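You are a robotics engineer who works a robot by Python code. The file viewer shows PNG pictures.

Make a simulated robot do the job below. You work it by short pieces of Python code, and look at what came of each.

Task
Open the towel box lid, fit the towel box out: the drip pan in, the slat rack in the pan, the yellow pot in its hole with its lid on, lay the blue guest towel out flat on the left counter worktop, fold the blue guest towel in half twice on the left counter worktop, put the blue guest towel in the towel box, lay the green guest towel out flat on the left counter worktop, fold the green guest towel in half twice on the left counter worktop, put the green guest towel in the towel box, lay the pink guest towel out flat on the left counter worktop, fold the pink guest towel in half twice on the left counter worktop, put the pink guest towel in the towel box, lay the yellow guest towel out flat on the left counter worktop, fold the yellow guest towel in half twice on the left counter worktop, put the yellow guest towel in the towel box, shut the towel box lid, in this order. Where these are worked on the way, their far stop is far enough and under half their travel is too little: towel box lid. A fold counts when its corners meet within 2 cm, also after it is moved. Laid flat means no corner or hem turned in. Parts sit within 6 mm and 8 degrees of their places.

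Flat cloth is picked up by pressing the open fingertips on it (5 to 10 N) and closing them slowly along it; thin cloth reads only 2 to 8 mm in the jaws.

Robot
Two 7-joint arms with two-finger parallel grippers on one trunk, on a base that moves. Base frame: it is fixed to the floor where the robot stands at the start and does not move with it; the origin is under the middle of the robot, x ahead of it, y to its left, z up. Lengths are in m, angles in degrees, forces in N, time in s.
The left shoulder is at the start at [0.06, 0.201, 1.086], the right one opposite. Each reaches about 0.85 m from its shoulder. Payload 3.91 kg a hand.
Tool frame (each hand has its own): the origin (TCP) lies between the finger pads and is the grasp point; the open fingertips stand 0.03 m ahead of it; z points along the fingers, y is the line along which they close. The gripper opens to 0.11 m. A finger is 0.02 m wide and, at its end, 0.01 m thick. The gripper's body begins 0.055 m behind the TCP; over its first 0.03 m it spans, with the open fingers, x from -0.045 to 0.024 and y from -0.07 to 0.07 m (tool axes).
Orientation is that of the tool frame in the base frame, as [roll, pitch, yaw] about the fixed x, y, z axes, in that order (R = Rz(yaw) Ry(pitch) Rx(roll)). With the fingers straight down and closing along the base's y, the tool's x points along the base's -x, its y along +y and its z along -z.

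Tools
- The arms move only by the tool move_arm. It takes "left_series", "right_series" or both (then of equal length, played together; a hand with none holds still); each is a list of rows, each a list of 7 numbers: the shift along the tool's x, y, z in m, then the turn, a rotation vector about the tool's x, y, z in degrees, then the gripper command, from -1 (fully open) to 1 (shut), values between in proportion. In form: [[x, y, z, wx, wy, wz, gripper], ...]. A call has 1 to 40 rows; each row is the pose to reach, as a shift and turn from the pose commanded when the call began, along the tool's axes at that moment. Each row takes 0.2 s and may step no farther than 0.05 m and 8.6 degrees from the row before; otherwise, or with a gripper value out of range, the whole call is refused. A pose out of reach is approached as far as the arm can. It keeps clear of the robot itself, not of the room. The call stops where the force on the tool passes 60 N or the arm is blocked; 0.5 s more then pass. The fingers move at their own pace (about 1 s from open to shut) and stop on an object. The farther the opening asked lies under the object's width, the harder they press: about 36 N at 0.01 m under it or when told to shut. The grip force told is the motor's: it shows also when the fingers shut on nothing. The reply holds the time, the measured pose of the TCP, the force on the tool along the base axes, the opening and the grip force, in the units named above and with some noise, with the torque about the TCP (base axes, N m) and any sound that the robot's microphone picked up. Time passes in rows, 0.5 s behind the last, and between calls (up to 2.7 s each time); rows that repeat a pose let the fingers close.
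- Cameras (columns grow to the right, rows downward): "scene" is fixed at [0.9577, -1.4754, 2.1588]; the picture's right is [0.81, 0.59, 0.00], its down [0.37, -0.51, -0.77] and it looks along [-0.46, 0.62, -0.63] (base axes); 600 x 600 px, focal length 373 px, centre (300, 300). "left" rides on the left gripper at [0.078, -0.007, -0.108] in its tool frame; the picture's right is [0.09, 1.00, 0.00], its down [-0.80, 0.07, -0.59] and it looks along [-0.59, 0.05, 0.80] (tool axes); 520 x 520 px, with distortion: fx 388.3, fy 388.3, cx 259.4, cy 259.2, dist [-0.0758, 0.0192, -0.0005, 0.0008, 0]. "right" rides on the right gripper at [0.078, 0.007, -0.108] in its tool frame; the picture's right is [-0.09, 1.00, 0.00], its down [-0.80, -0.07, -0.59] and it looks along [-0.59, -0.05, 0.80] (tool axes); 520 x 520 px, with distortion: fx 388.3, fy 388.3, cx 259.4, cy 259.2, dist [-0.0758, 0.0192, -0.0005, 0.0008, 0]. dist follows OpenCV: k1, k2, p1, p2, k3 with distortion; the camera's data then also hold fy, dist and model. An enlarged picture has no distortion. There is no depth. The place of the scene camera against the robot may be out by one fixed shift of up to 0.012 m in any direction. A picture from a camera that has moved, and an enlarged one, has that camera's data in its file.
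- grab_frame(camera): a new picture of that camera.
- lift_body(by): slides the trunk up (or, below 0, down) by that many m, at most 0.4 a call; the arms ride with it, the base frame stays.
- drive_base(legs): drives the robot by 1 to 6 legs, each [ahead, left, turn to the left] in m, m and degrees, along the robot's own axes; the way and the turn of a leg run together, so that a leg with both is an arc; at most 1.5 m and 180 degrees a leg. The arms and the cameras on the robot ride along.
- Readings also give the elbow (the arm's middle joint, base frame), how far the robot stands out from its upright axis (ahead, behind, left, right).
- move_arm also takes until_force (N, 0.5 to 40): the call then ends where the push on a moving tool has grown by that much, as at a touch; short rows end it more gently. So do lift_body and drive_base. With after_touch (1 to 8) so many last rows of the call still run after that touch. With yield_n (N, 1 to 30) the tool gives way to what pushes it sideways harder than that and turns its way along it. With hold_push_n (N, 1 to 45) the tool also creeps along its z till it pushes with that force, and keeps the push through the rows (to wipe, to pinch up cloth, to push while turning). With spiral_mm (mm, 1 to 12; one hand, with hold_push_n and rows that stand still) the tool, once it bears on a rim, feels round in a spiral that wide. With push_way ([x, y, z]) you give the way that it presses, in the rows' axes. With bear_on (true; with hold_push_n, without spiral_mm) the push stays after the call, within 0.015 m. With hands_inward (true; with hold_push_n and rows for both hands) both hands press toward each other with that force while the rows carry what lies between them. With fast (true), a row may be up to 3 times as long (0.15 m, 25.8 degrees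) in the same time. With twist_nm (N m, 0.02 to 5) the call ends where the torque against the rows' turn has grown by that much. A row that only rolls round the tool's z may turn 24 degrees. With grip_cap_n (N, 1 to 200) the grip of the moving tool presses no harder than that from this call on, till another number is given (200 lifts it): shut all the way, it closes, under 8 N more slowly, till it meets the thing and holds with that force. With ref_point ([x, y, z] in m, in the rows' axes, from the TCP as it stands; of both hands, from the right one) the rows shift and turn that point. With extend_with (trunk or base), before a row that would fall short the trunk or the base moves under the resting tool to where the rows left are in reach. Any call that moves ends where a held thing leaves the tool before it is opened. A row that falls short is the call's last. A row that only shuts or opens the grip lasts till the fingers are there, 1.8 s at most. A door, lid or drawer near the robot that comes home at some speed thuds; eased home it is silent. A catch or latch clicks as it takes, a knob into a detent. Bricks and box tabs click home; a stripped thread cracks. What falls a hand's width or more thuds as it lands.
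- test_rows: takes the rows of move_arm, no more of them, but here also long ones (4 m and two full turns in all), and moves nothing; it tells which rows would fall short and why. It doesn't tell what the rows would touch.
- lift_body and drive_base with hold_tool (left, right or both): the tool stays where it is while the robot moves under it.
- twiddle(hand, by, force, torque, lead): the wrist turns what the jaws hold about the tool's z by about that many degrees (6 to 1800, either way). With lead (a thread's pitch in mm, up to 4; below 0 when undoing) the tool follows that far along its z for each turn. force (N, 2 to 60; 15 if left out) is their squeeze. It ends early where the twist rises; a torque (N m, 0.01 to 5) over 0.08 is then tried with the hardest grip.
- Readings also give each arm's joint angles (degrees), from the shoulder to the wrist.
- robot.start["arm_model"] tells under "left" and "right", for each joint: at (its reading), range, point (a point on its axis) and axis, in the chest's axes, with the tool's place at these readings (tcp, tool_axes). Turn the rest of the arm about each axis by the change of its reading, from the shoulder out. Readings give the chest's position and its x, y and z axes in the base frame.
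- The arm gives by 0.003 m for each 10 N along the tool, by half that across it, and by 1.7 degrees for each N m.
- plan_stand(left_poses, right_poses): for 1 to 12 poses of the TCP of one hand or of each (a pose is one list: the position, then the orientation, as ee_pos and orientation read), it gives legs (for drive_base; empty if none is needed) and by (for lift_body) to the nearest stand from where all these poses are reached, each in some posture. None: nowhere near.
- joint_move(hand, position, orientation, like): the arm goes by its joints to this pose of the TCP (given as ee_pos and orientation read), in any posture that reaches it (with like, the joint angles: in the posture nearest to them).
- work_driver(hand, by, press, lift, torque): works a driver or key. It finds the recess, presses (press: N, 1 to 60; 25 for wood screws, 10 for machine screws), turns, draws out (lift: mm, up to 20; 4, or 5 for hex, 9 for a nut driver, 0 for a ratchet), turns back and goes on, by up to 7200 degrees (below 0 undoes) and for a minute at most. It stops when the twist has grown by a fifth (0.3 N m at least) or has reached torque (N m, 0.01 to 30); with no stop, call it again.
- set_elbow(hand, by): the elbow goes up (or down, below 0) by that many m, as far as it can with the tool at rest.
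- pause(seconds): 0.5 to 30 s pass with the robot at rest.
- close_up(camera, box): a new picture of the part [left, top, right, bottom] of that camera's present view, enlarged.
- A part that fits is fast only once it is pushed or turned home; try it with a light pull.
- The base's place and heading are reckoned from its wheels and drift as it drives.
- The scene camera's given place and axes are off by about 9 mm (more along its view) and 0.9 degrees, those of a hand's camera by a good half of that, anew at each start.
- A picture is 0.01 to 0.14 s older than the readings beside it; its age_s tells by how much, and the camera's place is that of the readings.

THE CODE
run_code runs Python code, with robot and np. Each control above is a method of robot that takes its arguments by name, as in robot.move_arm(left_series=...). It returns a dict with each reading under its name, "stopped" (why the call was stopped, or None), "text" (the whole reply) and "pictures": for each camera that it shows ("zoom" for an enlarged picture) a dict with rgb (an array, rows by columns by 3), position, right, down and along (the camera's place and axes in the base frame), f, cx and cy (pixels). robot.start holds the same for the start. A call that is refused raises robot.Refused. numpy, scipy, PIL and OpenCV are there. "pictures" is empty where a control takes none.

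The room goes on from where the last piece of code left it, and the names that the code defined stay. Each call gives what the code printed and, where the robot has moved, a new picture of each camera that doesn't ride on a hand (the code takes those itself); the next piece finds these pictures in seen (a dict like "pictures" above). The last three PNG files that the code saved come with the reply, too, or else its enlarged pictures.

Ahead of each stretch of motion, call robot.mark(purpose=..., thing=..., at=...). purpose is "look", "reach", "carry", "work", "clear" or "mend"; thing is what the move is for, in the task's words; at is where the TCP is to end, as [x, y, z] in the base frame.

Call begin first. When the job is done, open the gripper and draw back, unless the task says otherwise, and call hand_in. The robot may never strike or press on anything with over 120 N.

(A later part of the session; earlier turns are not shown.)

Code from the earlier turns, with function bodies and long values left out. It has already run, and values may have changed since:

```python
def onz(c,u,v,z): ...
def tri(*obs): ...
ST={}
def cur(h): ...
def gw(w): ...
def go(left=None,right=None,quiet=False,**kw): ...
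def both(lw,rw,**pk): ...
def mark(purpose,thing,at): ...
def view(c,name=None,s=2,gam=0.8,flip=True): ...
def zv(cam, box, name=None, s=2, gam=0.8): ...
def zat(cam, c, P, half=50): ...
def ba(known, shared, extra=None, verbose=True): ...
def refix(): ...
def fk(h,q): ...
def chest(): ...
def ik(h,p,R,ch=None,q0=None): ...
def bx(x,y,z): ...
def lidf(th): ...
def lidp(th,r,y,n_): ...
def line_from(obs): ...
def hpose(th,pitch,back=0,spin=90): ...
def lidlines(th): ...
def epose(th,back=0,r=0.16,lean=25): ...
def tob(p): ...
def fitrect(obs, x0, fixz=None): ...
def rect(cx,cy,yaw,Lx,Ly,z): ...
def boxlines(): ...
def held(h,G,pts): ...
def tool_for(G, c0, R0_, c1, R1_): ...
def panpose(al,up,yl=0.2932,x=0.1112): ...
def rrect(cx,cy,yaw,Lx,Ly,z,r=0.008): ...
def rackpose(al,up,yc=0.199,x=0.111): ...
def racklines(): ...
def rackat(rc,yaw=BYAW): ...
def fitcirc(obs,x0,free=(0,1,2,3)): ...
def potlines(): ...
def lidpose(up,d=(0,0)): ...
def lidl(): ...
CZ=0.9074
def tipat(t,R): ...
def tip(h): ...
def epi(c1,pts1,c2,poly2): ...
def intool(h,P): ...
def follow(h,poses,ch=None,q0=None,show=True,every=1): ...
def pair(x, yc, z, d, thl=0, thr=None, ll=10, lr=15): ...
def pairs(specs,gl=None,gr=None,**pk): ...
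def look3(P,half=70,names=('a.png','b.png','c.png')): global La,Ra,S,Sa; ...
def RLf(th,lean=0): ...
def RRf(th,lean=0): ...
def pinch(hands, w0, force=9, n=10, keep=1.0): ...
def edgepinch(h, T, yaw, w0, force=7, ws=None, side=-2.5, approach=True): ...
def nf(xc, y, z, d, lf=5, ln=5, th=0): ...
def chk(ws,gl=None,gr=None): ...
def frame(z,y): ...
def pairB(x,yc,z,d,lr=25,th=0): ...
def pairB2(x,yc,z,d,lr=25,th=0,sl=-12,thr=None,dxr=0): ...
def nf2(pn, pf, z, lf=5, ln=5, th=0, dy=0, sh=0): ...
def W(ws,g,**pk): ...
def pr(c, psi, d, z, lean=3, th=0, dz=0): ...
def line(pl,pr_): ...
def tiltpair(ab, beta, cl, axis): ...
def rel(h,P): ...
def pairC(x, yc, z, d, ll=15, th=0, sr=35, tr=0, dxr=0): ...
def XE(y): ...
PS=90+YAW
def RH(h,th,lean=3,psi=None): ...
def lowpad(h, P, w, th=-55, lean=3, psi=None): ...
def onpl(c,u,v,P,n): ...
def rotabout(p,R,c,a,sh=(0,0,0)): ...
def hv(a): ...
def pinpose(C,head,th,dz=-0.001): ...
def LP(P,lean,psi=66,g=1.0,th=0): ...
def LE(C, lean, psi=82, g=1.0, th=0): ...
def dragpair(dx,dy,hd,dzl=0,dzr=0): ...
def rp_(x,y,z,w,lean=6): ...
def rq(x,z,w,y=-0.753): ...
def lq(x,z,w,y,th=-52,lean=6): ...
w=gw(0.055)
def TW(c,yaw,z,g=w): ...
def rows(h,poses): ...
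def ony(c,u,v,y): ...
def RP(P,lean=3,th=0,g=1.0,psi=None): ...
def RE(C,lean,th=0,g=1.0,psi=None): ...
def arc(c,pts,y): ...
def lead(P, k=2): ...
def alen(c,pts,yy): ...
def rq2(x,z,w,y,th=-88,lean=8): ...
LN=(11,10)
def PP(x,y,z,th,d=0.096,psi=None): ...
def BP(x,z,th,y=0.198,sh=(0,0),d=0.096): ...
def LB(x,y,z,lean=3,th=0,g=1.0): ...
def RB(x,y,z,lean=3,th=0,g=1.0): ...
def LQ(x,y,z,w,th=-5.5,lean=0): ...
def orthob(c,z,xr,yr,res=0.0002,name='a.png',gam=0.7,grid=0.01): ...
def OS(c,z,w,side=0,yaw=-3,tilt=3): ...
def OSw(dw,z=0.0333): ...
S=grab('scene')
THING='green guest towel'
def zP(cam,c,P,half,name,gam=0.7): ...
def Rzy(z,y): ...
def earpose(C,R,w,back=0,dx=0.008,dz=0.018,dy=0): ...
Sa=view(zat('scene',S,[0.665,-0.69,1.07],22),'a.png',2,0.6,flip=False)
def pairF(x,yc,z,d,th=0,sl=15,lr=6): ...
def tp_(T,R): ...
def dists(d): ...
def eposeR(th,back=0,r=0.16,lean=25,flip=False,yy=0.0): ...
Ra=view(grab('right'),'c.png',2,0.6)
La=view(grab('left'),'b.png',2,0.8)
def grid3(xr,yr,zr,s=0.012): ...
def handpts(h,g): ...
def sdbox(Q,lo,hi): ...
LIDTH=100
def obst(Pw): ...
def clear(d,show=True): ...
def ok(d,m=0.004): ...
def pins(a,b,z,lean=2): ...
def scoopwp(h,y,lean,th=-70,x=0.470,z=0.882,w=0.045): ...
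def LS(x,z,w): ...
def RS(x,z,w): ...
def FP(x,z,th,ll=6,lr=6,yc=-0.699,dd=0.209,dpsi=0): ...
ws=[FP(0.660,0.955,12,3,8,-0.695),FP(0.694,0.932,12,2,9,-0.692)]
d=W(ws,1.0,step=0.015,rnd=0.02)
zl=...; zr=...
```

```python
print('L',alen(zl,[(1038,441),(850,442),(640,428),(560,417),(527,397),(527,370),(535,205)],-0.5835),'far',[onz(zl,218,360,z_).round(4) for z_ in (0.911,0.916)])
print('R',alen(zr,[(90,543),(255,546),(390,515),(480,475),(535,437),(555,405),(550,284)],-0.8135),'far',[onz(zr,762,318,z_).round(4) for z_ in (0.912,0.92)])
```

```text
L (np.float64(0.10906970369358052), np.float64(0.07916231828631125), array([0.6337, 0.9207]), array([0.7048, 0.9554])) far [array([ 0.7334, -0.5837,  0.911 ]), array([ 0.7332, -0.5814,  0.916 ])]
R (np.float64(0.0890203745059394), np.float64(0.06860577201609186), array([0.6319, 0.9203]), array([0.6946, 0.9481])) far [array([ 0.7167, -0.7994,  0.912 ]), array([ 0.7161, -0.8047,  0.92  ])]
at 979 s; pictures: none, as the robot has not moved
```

```python
pl,Rl=cur('left'); pr0,Rr0=cur('right'); g=gw(0.028)
pl=pl+[-0.003,0,0]
hov=pr([0.655,-0.70],PS,0.19,1.045,(6,10),0)
d=both([(pl+[0.004,0,0.04],Rl,g),hov[0]+(gw(0.05),)],[(pr0+[0.0,0,0.04],Rr0,g),hov[1]+(gw(0.05),)],step=0.025,rnd=0.02)
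d={'left':[(pl,Rl,g)]*2+d['left'],'right':[(pr0,Rr0,g)]*2+d['right']}
if ok(d):
    mark('clear',THING,hov[1][0]); go(**d)
    look3([0.66,-0.70,0.93],50)
```

```text
clearance mm: l fingers-counter 19 (row 0), r fingers-counter 18 (row 0)
every row is in reach
t=981.9 stop=None
 l p=[0.6591, -0.6015, 1.0744] o=[-180.0, 6.3, 87.8] F=[-0.1, 0.2, 0.5] M=[-0.01, -0.03, 0.02] w=0.0508 gf=0.0 q=[-36.0, 59.5, -74.5, 61.2, -136.5, -87.2, 68.3]
 r p=[0.6511, -0.8006, 1.075] o=[179.8, 10.0, -92.1] F=[0.5, 1.2, -0.1] M=[-0.16, 0.09, -0.01] w=0.0511 gf=0.1 q=[-32.7, 53.8, -24.8, 53.3, 10.4, 78.9, -75.6]
  >> left joints allow a turn about the tool's z of: [250.0, -110.0] | right joints allow a turn about the tool's z of: [270.0, -110.0]
at 982 s; pictures: scene, a.png, b.png, c.png
```

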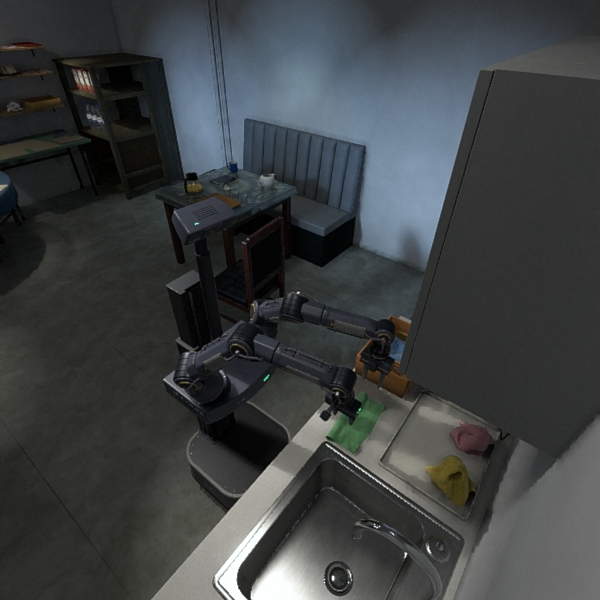

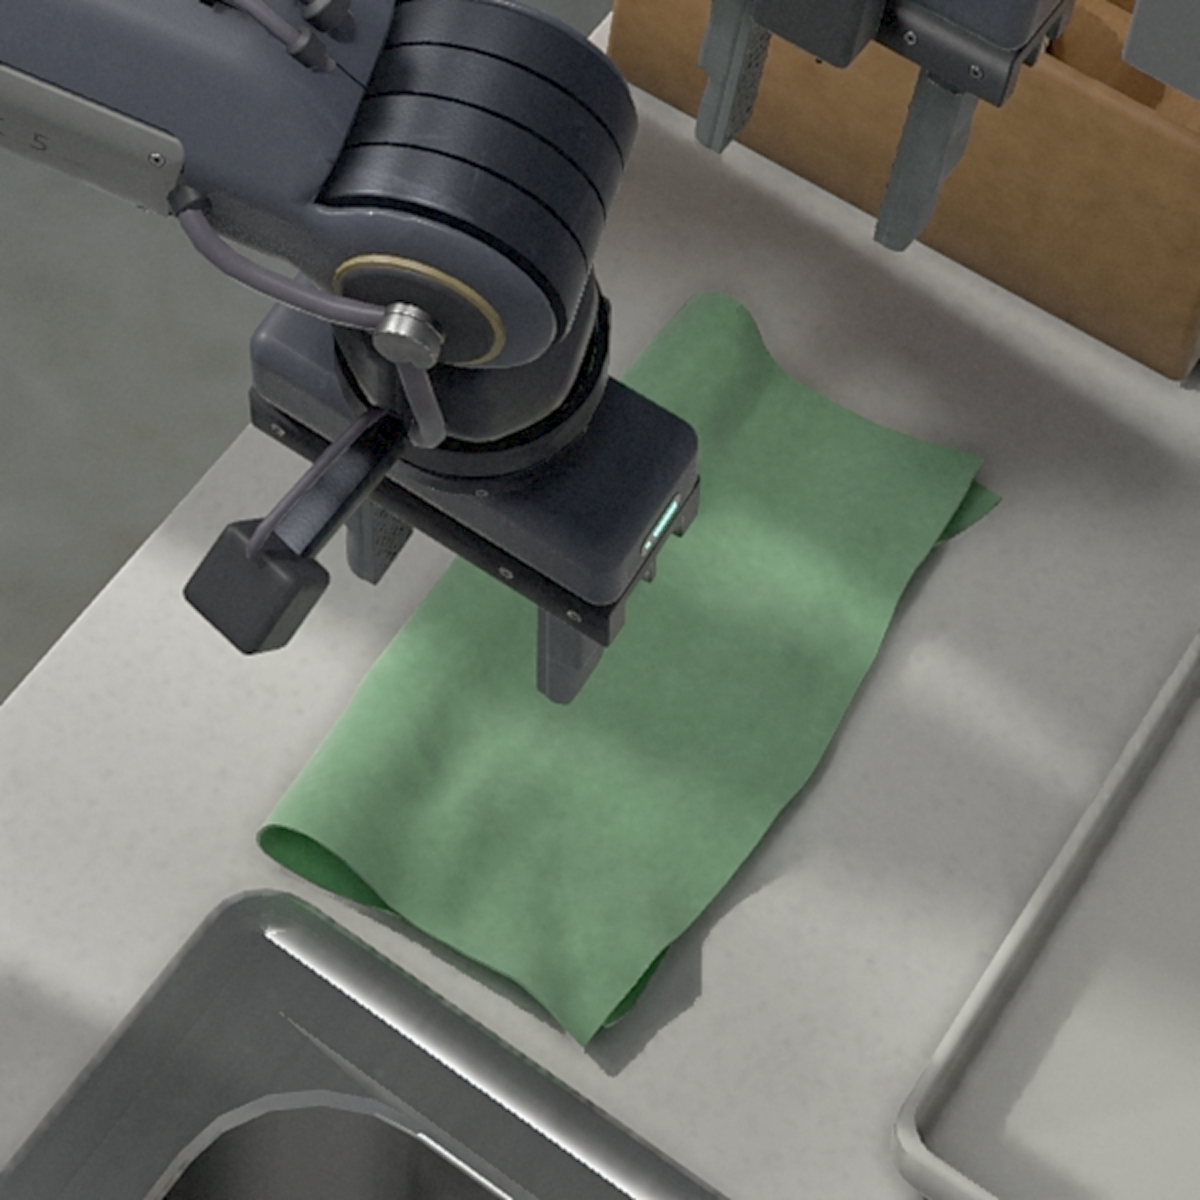

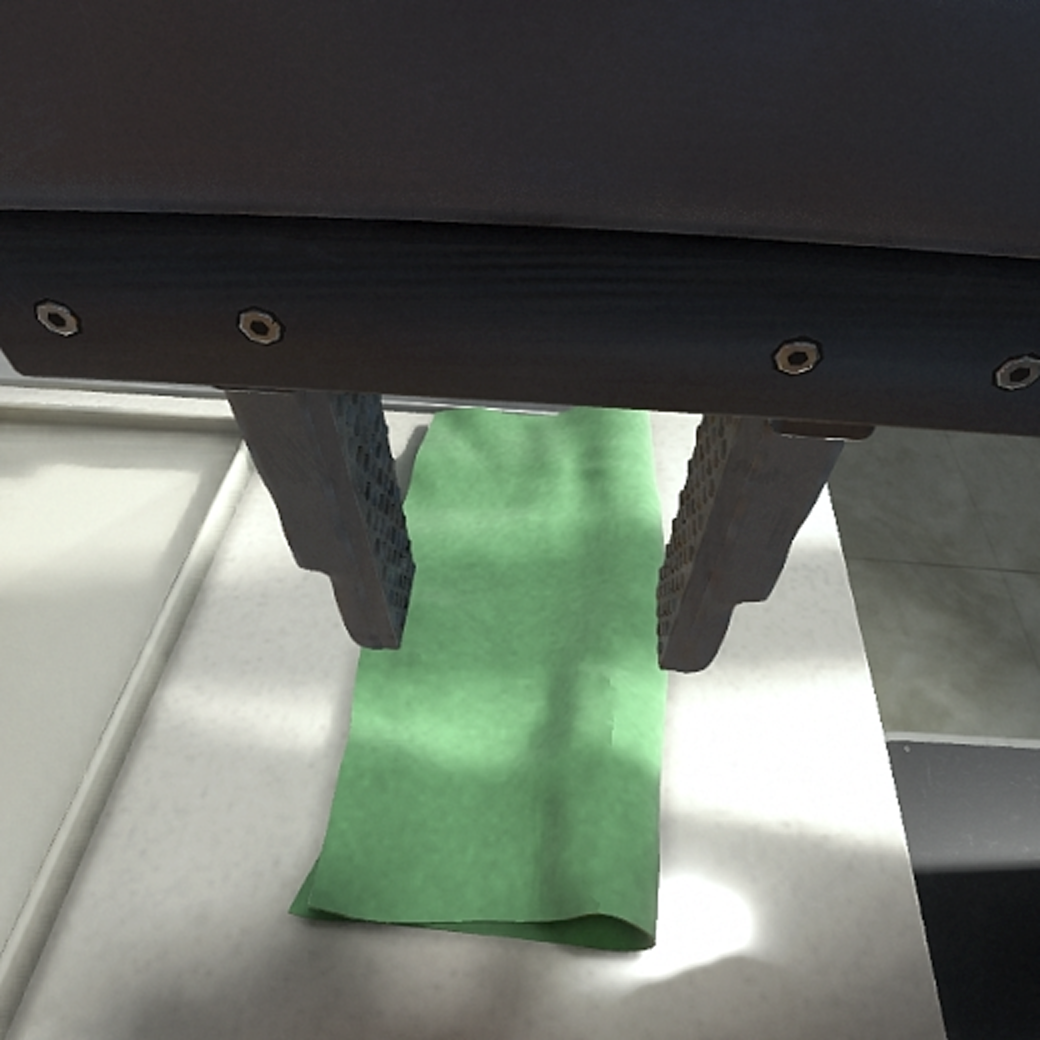

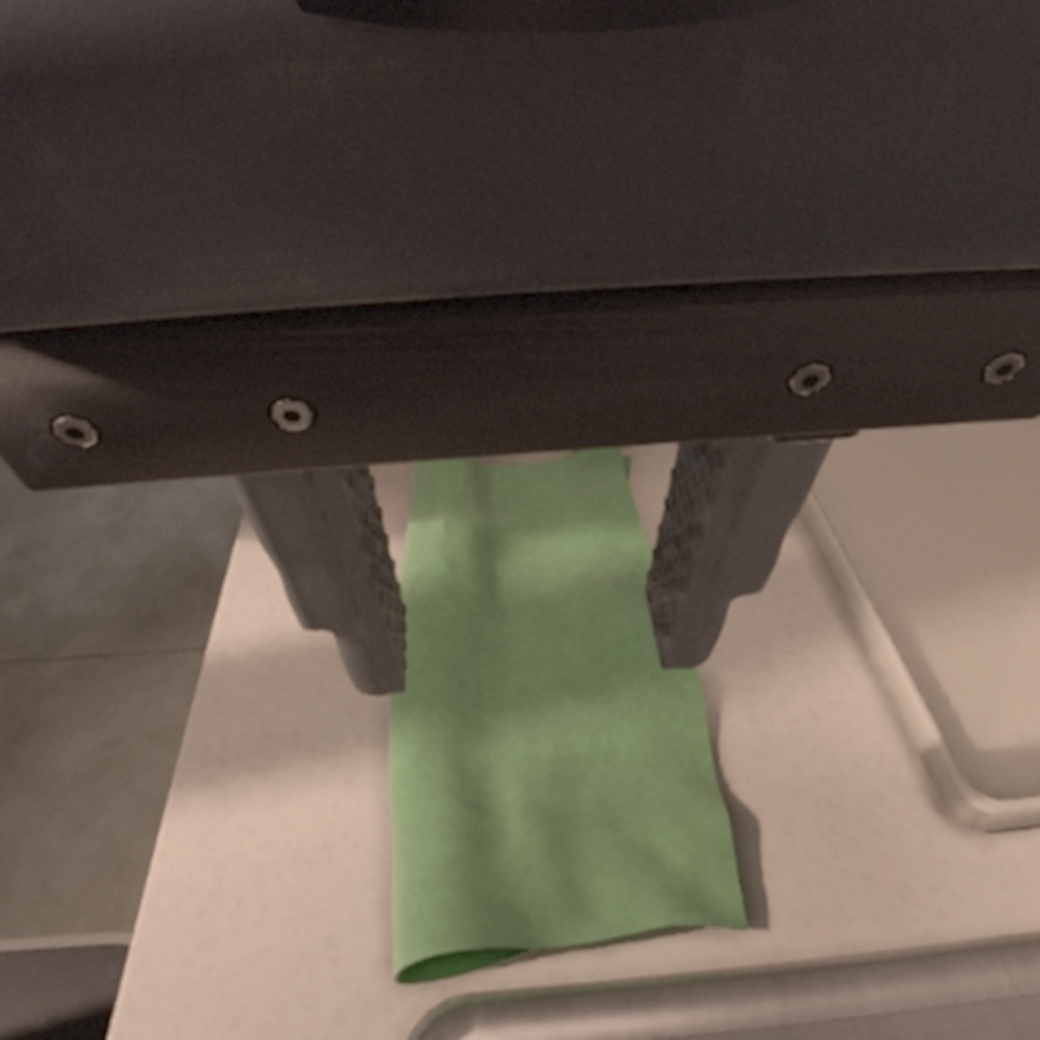

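```python
zl=zv('left',(240,820,400,980),'b.png',2,0.7); zr=zv('right',(560,400,700,540),'c.png',2,0.6)
print('L top',tri((La,308,906),(Ra,620,450)),'L bottom',tri((La,289,912),(Ra,629,458)),'R top',tri((Ra,747,927),(La,436,411)))
print('F left',ony(La,655,940,-0.578).round(3),onz(La,640,949,CZ+0.002).round(3),'F right',onz(Ra,402,982,CZ+0.003).round(3))
Sb=view(zat('scene',S,[0.715,-0.80,0.92],12),'a.png',2,0.6,flip=False)
```

```text
L top (array([ 0.7258, -0.5805,  0.9188]), [0.0008, 0.0008]) L bottom (array([ 0.7322, -0.5799,  0.9124]), [0.0001, 0.0001]) R top (array([ 0.7138, -0.8194,  0.92  ]), [0.0006, 0.0006])
F left [ 0.616 -0.578  0.911] [ 0.621 -0.576  0.909] F right [ 0.606 -0.818  0.91 ]
at 982 s; pictures: b.png, c.png, a.png
```

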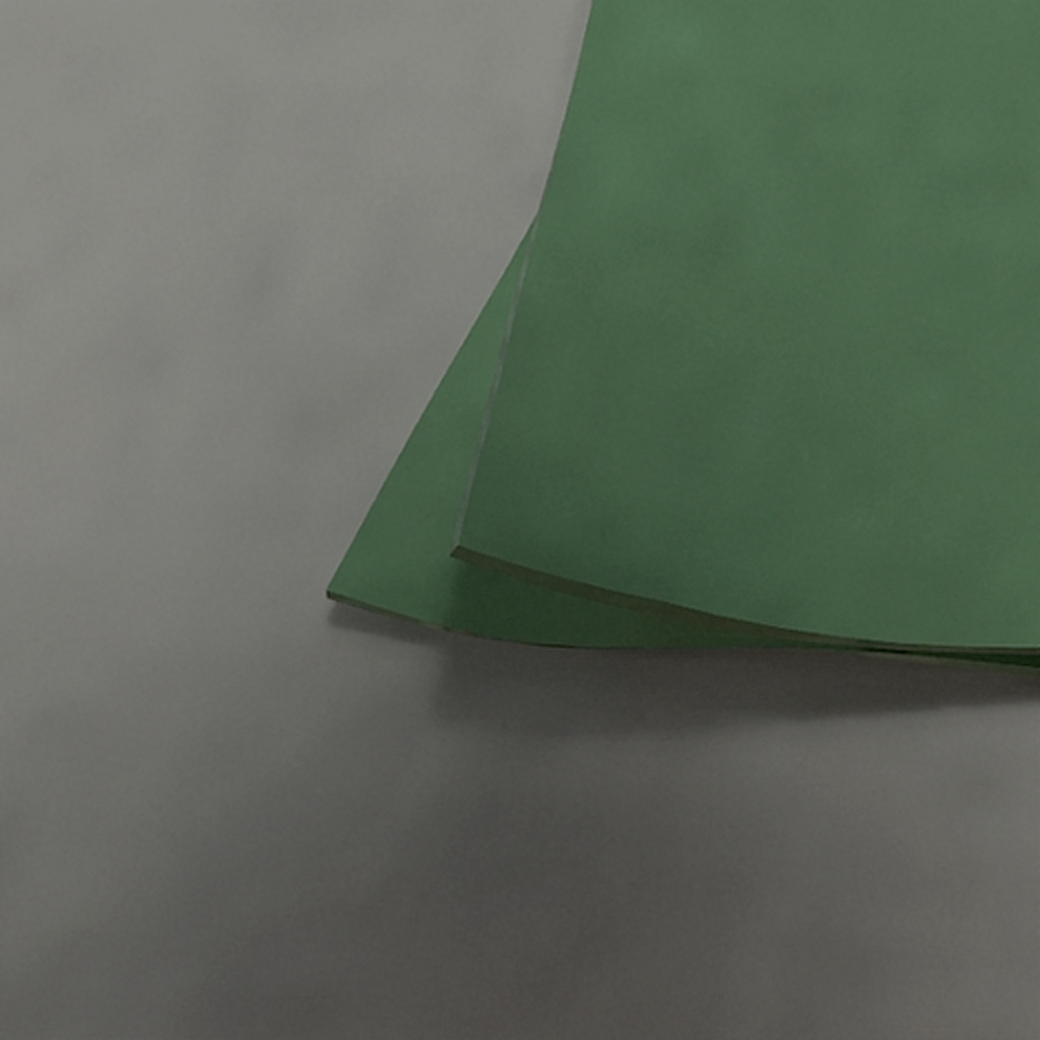

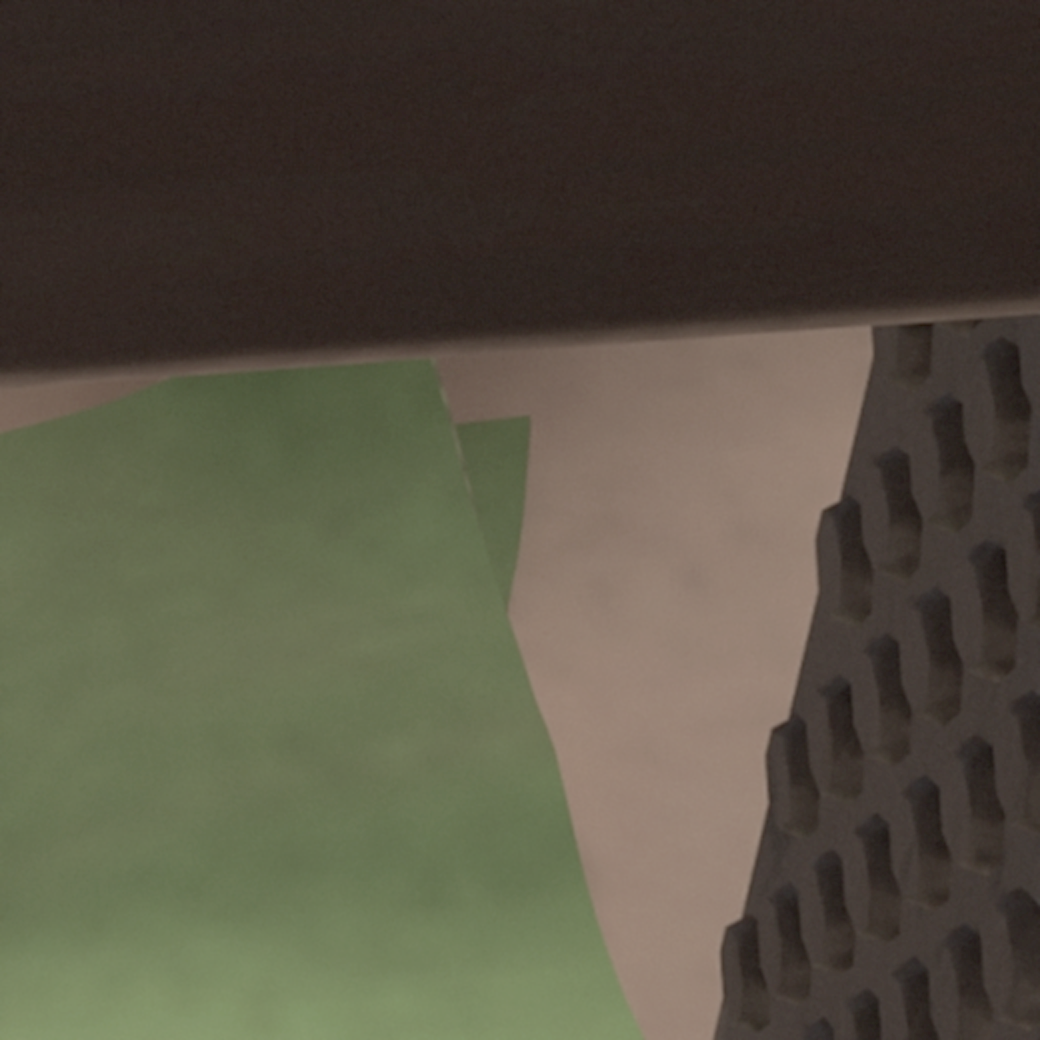

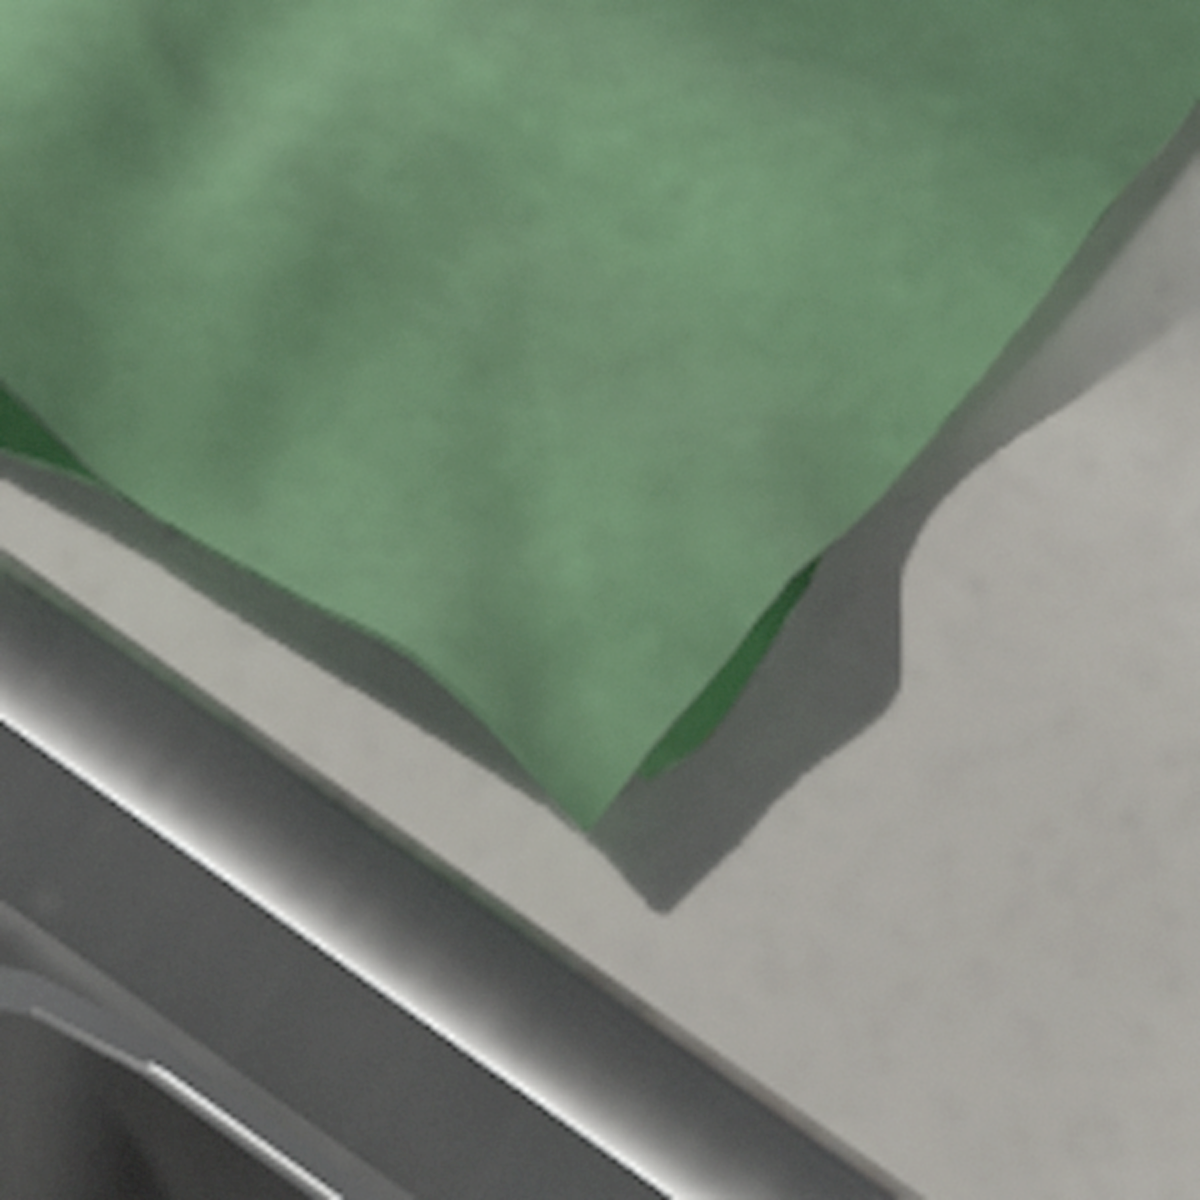

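```python
look3([0.665,-0.70,0.915],0.2)
for h in ('left','right'): print(h, tip(h).round(4))
r=robot.pause(seconds=0.5) if False else None
```

```text
Traceback (most recent call last):
  File "code469", line 1, in <module>
    look3([0.665,-0.70,0.915],0.2)
    ~~~~~^^^^^^^^^^^^^^^^^^^^^^^^^
  File "code92", line 6, in look3
    S=grab('scene'); Sa=view(zat('scene',S,P,half),names[0],2,0.6,flip=False)
                             ~~~^^^^^^^^^^^^^^^^^^
Refused: the box must be [left, top, right, bottom]
at 982 s; pictures: none, as the robot has not moved
```

```python
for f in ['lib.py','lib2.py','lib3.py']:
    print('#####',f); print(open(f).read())
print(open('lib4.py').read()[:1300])
look3([0.665,-0.70,0.915],60)
for h in ('left','right'): print(h, tip(h).round(4))
```

```text
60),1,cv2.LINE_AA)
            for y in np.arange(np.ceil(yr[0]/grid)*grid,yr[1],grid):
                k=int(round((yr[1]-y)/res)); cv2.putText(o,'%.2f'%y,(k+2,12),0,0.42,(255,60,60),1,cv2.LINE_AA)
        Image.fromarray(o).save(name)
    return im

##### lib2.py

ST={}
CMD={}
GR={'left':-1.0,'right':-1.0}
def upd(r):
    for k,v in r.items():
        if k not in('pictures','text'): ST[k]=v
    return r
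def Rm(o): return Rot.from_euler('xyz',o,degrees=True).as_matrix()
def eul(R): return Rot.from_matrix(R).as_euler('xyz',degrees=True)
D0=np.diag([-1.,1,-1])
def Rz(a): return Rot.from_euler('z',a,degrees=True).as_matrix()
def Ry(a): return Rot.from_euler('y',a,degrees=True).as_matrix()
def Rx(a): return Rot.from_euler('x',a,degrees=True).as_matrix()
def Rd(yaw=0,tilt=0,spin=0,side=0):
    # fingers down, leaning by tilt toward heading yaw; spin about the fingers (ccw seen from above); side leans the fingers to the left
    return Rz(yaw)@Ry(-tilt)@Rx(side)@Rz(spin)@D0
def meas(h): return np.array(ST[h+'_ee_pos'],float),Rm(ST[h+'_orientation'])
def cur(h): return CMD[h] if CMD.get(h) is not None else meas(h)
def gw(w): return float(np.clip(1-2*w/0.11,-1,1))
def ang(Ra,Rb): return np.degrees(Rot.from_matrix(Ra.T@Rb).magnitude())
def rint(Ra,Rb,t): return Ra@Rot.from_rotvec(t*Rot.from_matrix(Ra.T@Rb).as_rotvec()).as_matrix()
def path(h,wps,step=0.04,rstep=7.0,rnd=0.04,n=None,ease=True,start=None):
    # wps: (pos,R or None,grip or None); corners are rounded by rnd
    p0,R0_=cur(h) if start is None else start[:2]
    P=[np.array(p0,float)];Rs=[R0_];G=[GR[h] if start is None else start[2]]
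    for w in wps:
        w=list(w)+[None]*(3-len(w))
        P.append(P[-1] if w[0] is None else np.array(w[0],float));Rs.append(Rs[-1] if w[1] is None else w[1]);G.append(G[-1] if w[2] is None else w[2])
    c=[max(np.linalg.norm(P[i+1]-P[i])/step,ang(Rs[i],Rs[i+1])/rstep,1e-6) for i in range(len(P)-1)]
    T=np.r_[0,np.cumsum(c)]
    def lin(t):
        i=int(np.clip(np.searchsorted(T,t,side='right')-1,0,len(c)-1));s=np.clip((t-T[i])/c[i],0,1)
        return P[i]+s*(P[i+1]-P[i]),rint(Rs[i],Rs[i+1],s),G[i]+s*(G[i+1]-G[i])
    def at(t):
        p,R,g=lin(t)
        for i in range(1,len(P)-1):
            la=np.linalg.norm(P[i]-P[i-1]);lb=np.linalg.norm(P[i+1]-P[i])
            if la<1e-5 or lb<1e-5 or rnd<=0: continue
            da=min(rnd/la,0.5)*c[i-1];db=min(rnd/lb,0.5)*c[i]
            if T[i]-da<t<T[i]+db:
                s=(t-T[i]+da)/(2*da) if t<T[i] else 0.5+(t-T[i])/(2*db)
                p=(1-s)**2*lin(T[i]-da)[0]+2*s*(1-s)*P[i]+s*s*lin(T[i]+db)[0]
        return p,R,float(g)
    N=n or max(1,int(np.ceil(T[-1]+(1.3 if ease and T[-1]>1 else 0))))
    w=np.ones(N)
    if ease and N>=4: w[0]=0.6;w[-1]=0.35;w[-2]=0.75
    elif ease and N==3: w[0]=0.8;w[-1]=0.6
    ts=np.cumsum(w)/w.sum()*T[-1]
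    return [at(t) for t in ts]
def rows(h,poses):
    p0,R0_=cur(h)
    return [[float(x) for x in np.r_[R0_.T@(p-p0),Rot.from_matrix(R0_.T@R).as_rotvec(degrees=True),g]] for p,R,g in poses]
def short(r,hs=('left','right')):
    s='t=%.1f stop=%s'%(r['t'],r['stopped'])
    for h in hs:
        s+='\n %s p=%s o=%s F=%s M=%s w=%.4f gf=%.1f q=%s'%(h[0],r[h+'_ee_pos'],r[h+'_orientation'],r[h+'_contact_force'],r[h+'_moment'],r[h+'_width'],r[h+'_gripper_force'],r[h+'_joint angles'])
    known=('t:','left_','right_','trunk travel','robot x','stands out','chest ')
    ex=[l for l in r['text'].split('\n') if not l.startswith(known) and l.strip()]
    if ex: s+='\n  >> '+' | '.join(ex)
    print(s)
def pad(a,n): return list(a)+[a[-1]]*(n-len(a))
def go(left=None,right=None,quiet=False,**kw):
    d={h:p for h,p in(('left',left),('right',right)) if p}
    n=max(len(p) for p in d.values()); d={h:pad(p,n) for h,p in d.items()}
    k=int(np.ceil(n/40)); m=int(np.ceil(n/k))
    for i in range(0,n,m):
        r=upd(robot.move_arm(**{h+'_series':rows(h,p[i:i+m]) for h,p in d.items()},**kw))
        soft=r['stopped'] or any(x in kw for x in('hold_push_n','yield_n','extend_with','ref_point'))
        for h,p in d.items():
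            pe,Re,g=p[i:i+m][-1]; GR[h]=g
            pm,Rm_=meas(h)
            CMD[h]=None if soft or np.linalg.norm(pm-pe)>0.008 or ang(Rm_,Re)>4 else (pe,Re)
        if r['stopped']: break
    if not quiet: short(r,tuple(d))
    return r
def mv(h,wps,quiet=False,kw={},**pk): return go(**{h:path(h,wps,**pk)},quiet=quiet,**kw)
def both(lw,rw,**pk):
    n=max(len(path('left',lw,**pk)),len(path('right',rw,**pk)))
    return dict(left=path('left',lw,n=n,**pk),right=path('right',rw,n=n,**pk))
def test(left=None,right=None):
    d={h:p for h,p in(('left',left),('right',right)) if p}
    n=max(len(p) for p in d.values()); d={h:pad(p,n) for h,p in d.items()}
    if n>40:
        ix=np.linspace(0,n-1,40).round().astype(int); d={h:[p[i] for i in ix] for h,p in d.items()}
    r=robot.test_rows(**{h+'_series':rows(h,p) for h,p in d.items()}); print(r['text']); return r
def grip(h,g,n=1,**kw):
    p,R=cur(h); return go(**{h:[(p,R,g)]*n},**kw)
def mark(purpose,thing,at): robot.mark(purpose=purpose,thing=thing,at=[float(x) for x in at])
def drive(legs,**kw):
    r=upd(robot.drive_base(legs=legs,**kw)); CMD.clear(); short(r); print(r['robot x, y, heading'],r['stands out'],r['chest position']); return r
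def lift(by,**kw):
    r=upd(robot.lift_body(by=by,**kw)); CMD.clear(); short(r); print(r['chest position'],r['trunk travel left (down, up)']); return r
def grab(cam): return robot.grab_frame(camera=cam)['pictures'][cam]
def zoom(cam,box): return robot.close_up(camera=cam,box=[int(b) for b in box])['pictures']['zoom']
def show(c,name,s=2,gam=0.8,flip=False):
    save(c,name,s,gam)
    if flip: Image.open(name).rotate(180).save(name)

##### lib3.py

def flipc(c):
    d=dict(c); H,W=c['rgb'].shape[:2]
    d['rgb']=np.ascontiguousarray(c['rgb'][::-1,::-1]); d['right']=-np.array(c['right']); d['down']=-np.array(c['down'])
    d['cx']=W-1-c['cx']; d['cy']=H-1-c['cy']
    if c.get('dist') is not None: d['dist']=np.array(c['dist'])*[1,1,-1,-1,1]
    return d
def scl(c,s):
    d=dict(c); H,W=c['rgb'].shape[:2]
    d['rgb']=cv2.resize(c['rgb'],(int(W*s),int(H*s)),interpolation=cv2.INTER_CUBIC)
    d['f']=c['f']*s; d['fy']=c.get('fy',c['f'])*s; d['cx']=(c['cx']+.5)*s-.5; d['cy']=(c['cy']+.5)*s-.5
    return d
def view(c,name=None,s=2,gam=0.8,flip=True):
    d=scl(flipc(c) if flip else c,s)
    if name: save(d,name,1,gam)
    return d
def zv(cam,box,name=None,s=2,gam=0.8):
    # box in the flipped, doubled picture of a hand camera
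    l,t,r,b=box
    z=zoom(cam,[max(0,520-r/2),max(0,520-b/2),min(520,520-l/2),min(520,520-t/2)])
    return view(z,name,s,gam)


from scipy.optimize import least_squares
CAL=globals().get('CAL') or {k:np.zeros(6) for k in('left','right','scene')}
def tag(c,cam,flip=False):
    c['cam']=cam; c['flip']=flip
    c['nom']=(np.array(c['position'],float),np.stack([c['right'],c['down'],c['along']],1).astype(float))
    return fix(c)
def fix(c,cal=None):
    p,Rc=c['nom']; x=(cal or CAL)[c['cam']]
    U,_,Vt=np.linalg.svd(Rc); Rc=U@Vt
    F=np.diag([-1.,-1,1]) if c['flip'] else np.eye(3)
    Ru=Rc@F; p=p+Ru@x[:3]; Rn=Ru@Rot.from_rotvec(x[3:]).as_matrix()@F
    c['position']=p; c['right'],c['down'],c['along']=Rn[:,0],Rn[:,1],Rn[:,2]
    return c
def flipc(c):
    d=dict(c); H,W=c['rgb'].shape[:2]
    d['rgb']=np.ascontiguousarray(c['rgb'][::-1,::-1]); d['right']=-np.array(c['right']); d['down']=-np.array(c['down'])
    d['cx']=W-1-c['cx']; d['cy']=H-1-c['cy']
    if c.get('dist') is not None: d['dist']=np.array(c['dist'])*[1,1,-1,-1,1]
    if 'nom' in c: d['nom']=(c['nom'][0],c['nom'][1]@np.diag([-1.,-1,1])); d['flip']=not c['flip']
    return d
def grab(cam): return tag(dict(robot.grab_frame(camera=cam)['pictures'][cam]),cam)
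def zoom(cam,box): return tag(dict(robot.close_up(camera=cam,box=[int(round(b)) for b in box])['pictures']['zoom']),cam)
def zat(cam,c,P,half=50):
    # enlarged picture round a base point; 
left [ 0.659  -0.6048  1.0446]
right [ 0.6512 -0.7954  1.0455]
at 982 s; pictures: a.png, b.png, c.png
```

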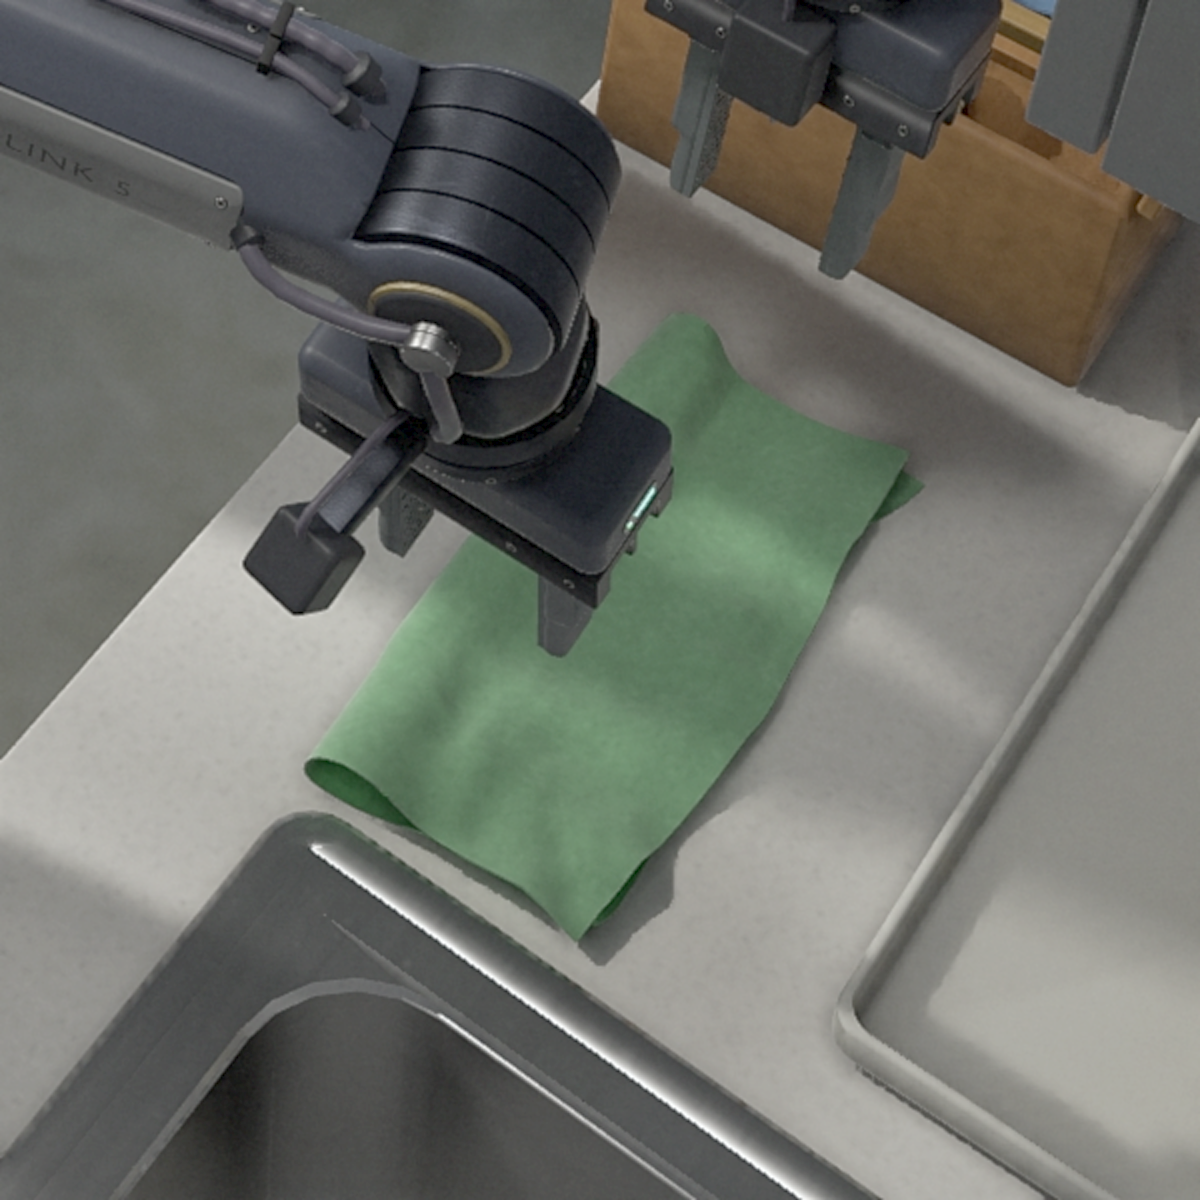

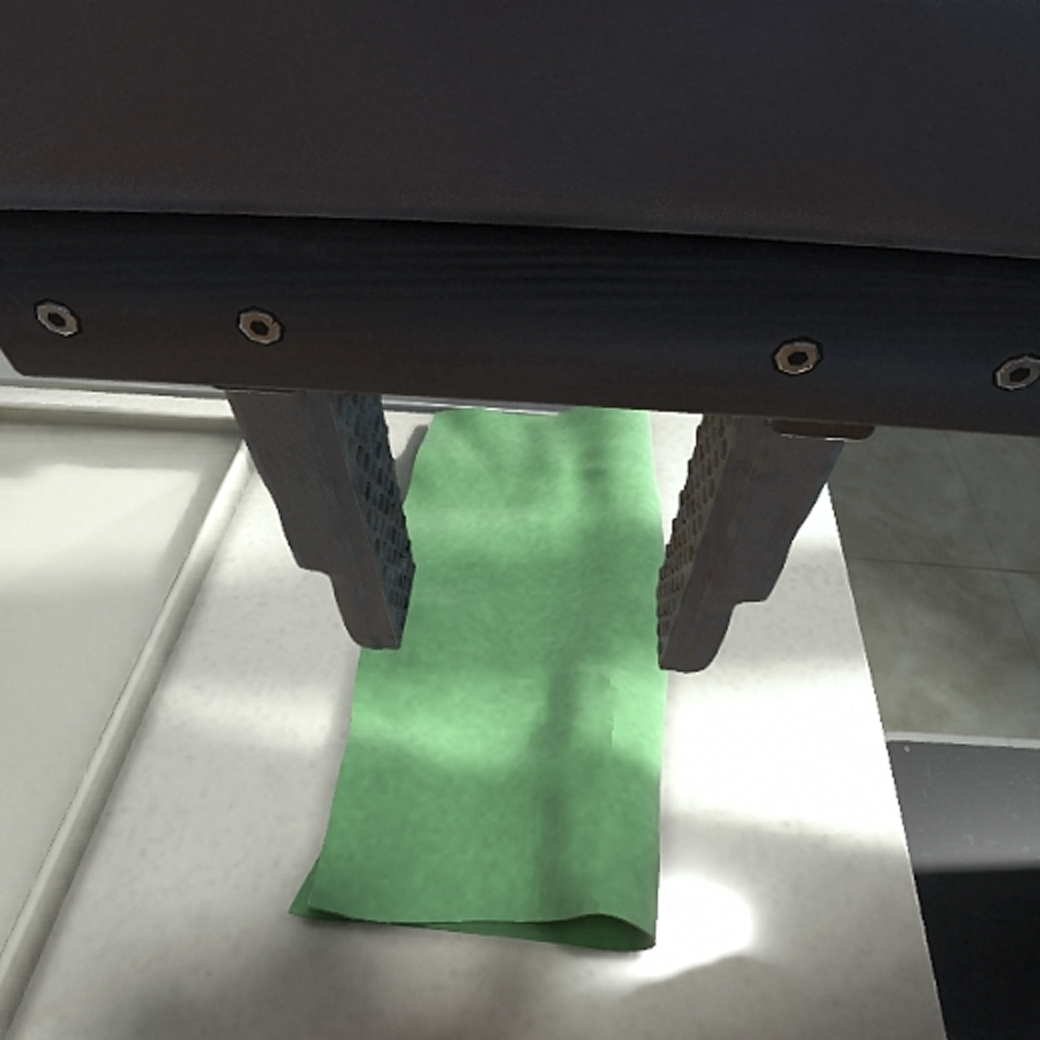

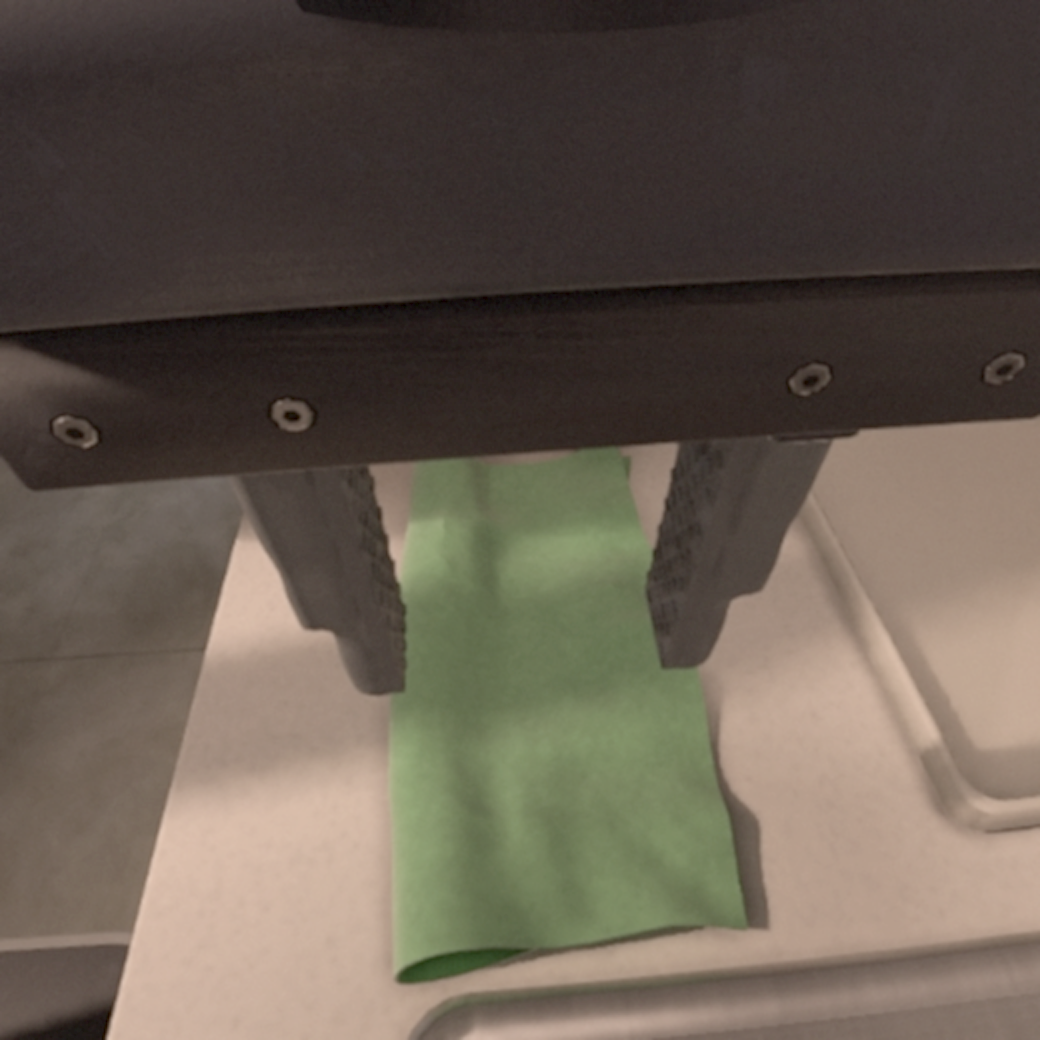

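```python
print(LN, LIDTH, w)
Sz=view(zat('scene',S,[0.715,-0.81,0.915],22),'a.png',2,0.6,flip=False)
Rz1=zP('right',Ra,[0.70,-0.81,0.915],170,'b.png',0.6)
Lz1=zP('left',La,[0.71,-0.585,0.915],170,'c.png',0.9)
for h in ('left','right'): print(h, ST[h+'_joint angles'])
```

```text
(11, 10) 100 0.0
left [-36.0, 59.5, -74.5, 61.2, -136.5, -87.2, 68.3]
right [-32.7, 53.8, -24.8, 53.3, 10.4, 78.9, -75.6]
at 982 s; pictures: a.png, b.png, c.png
```

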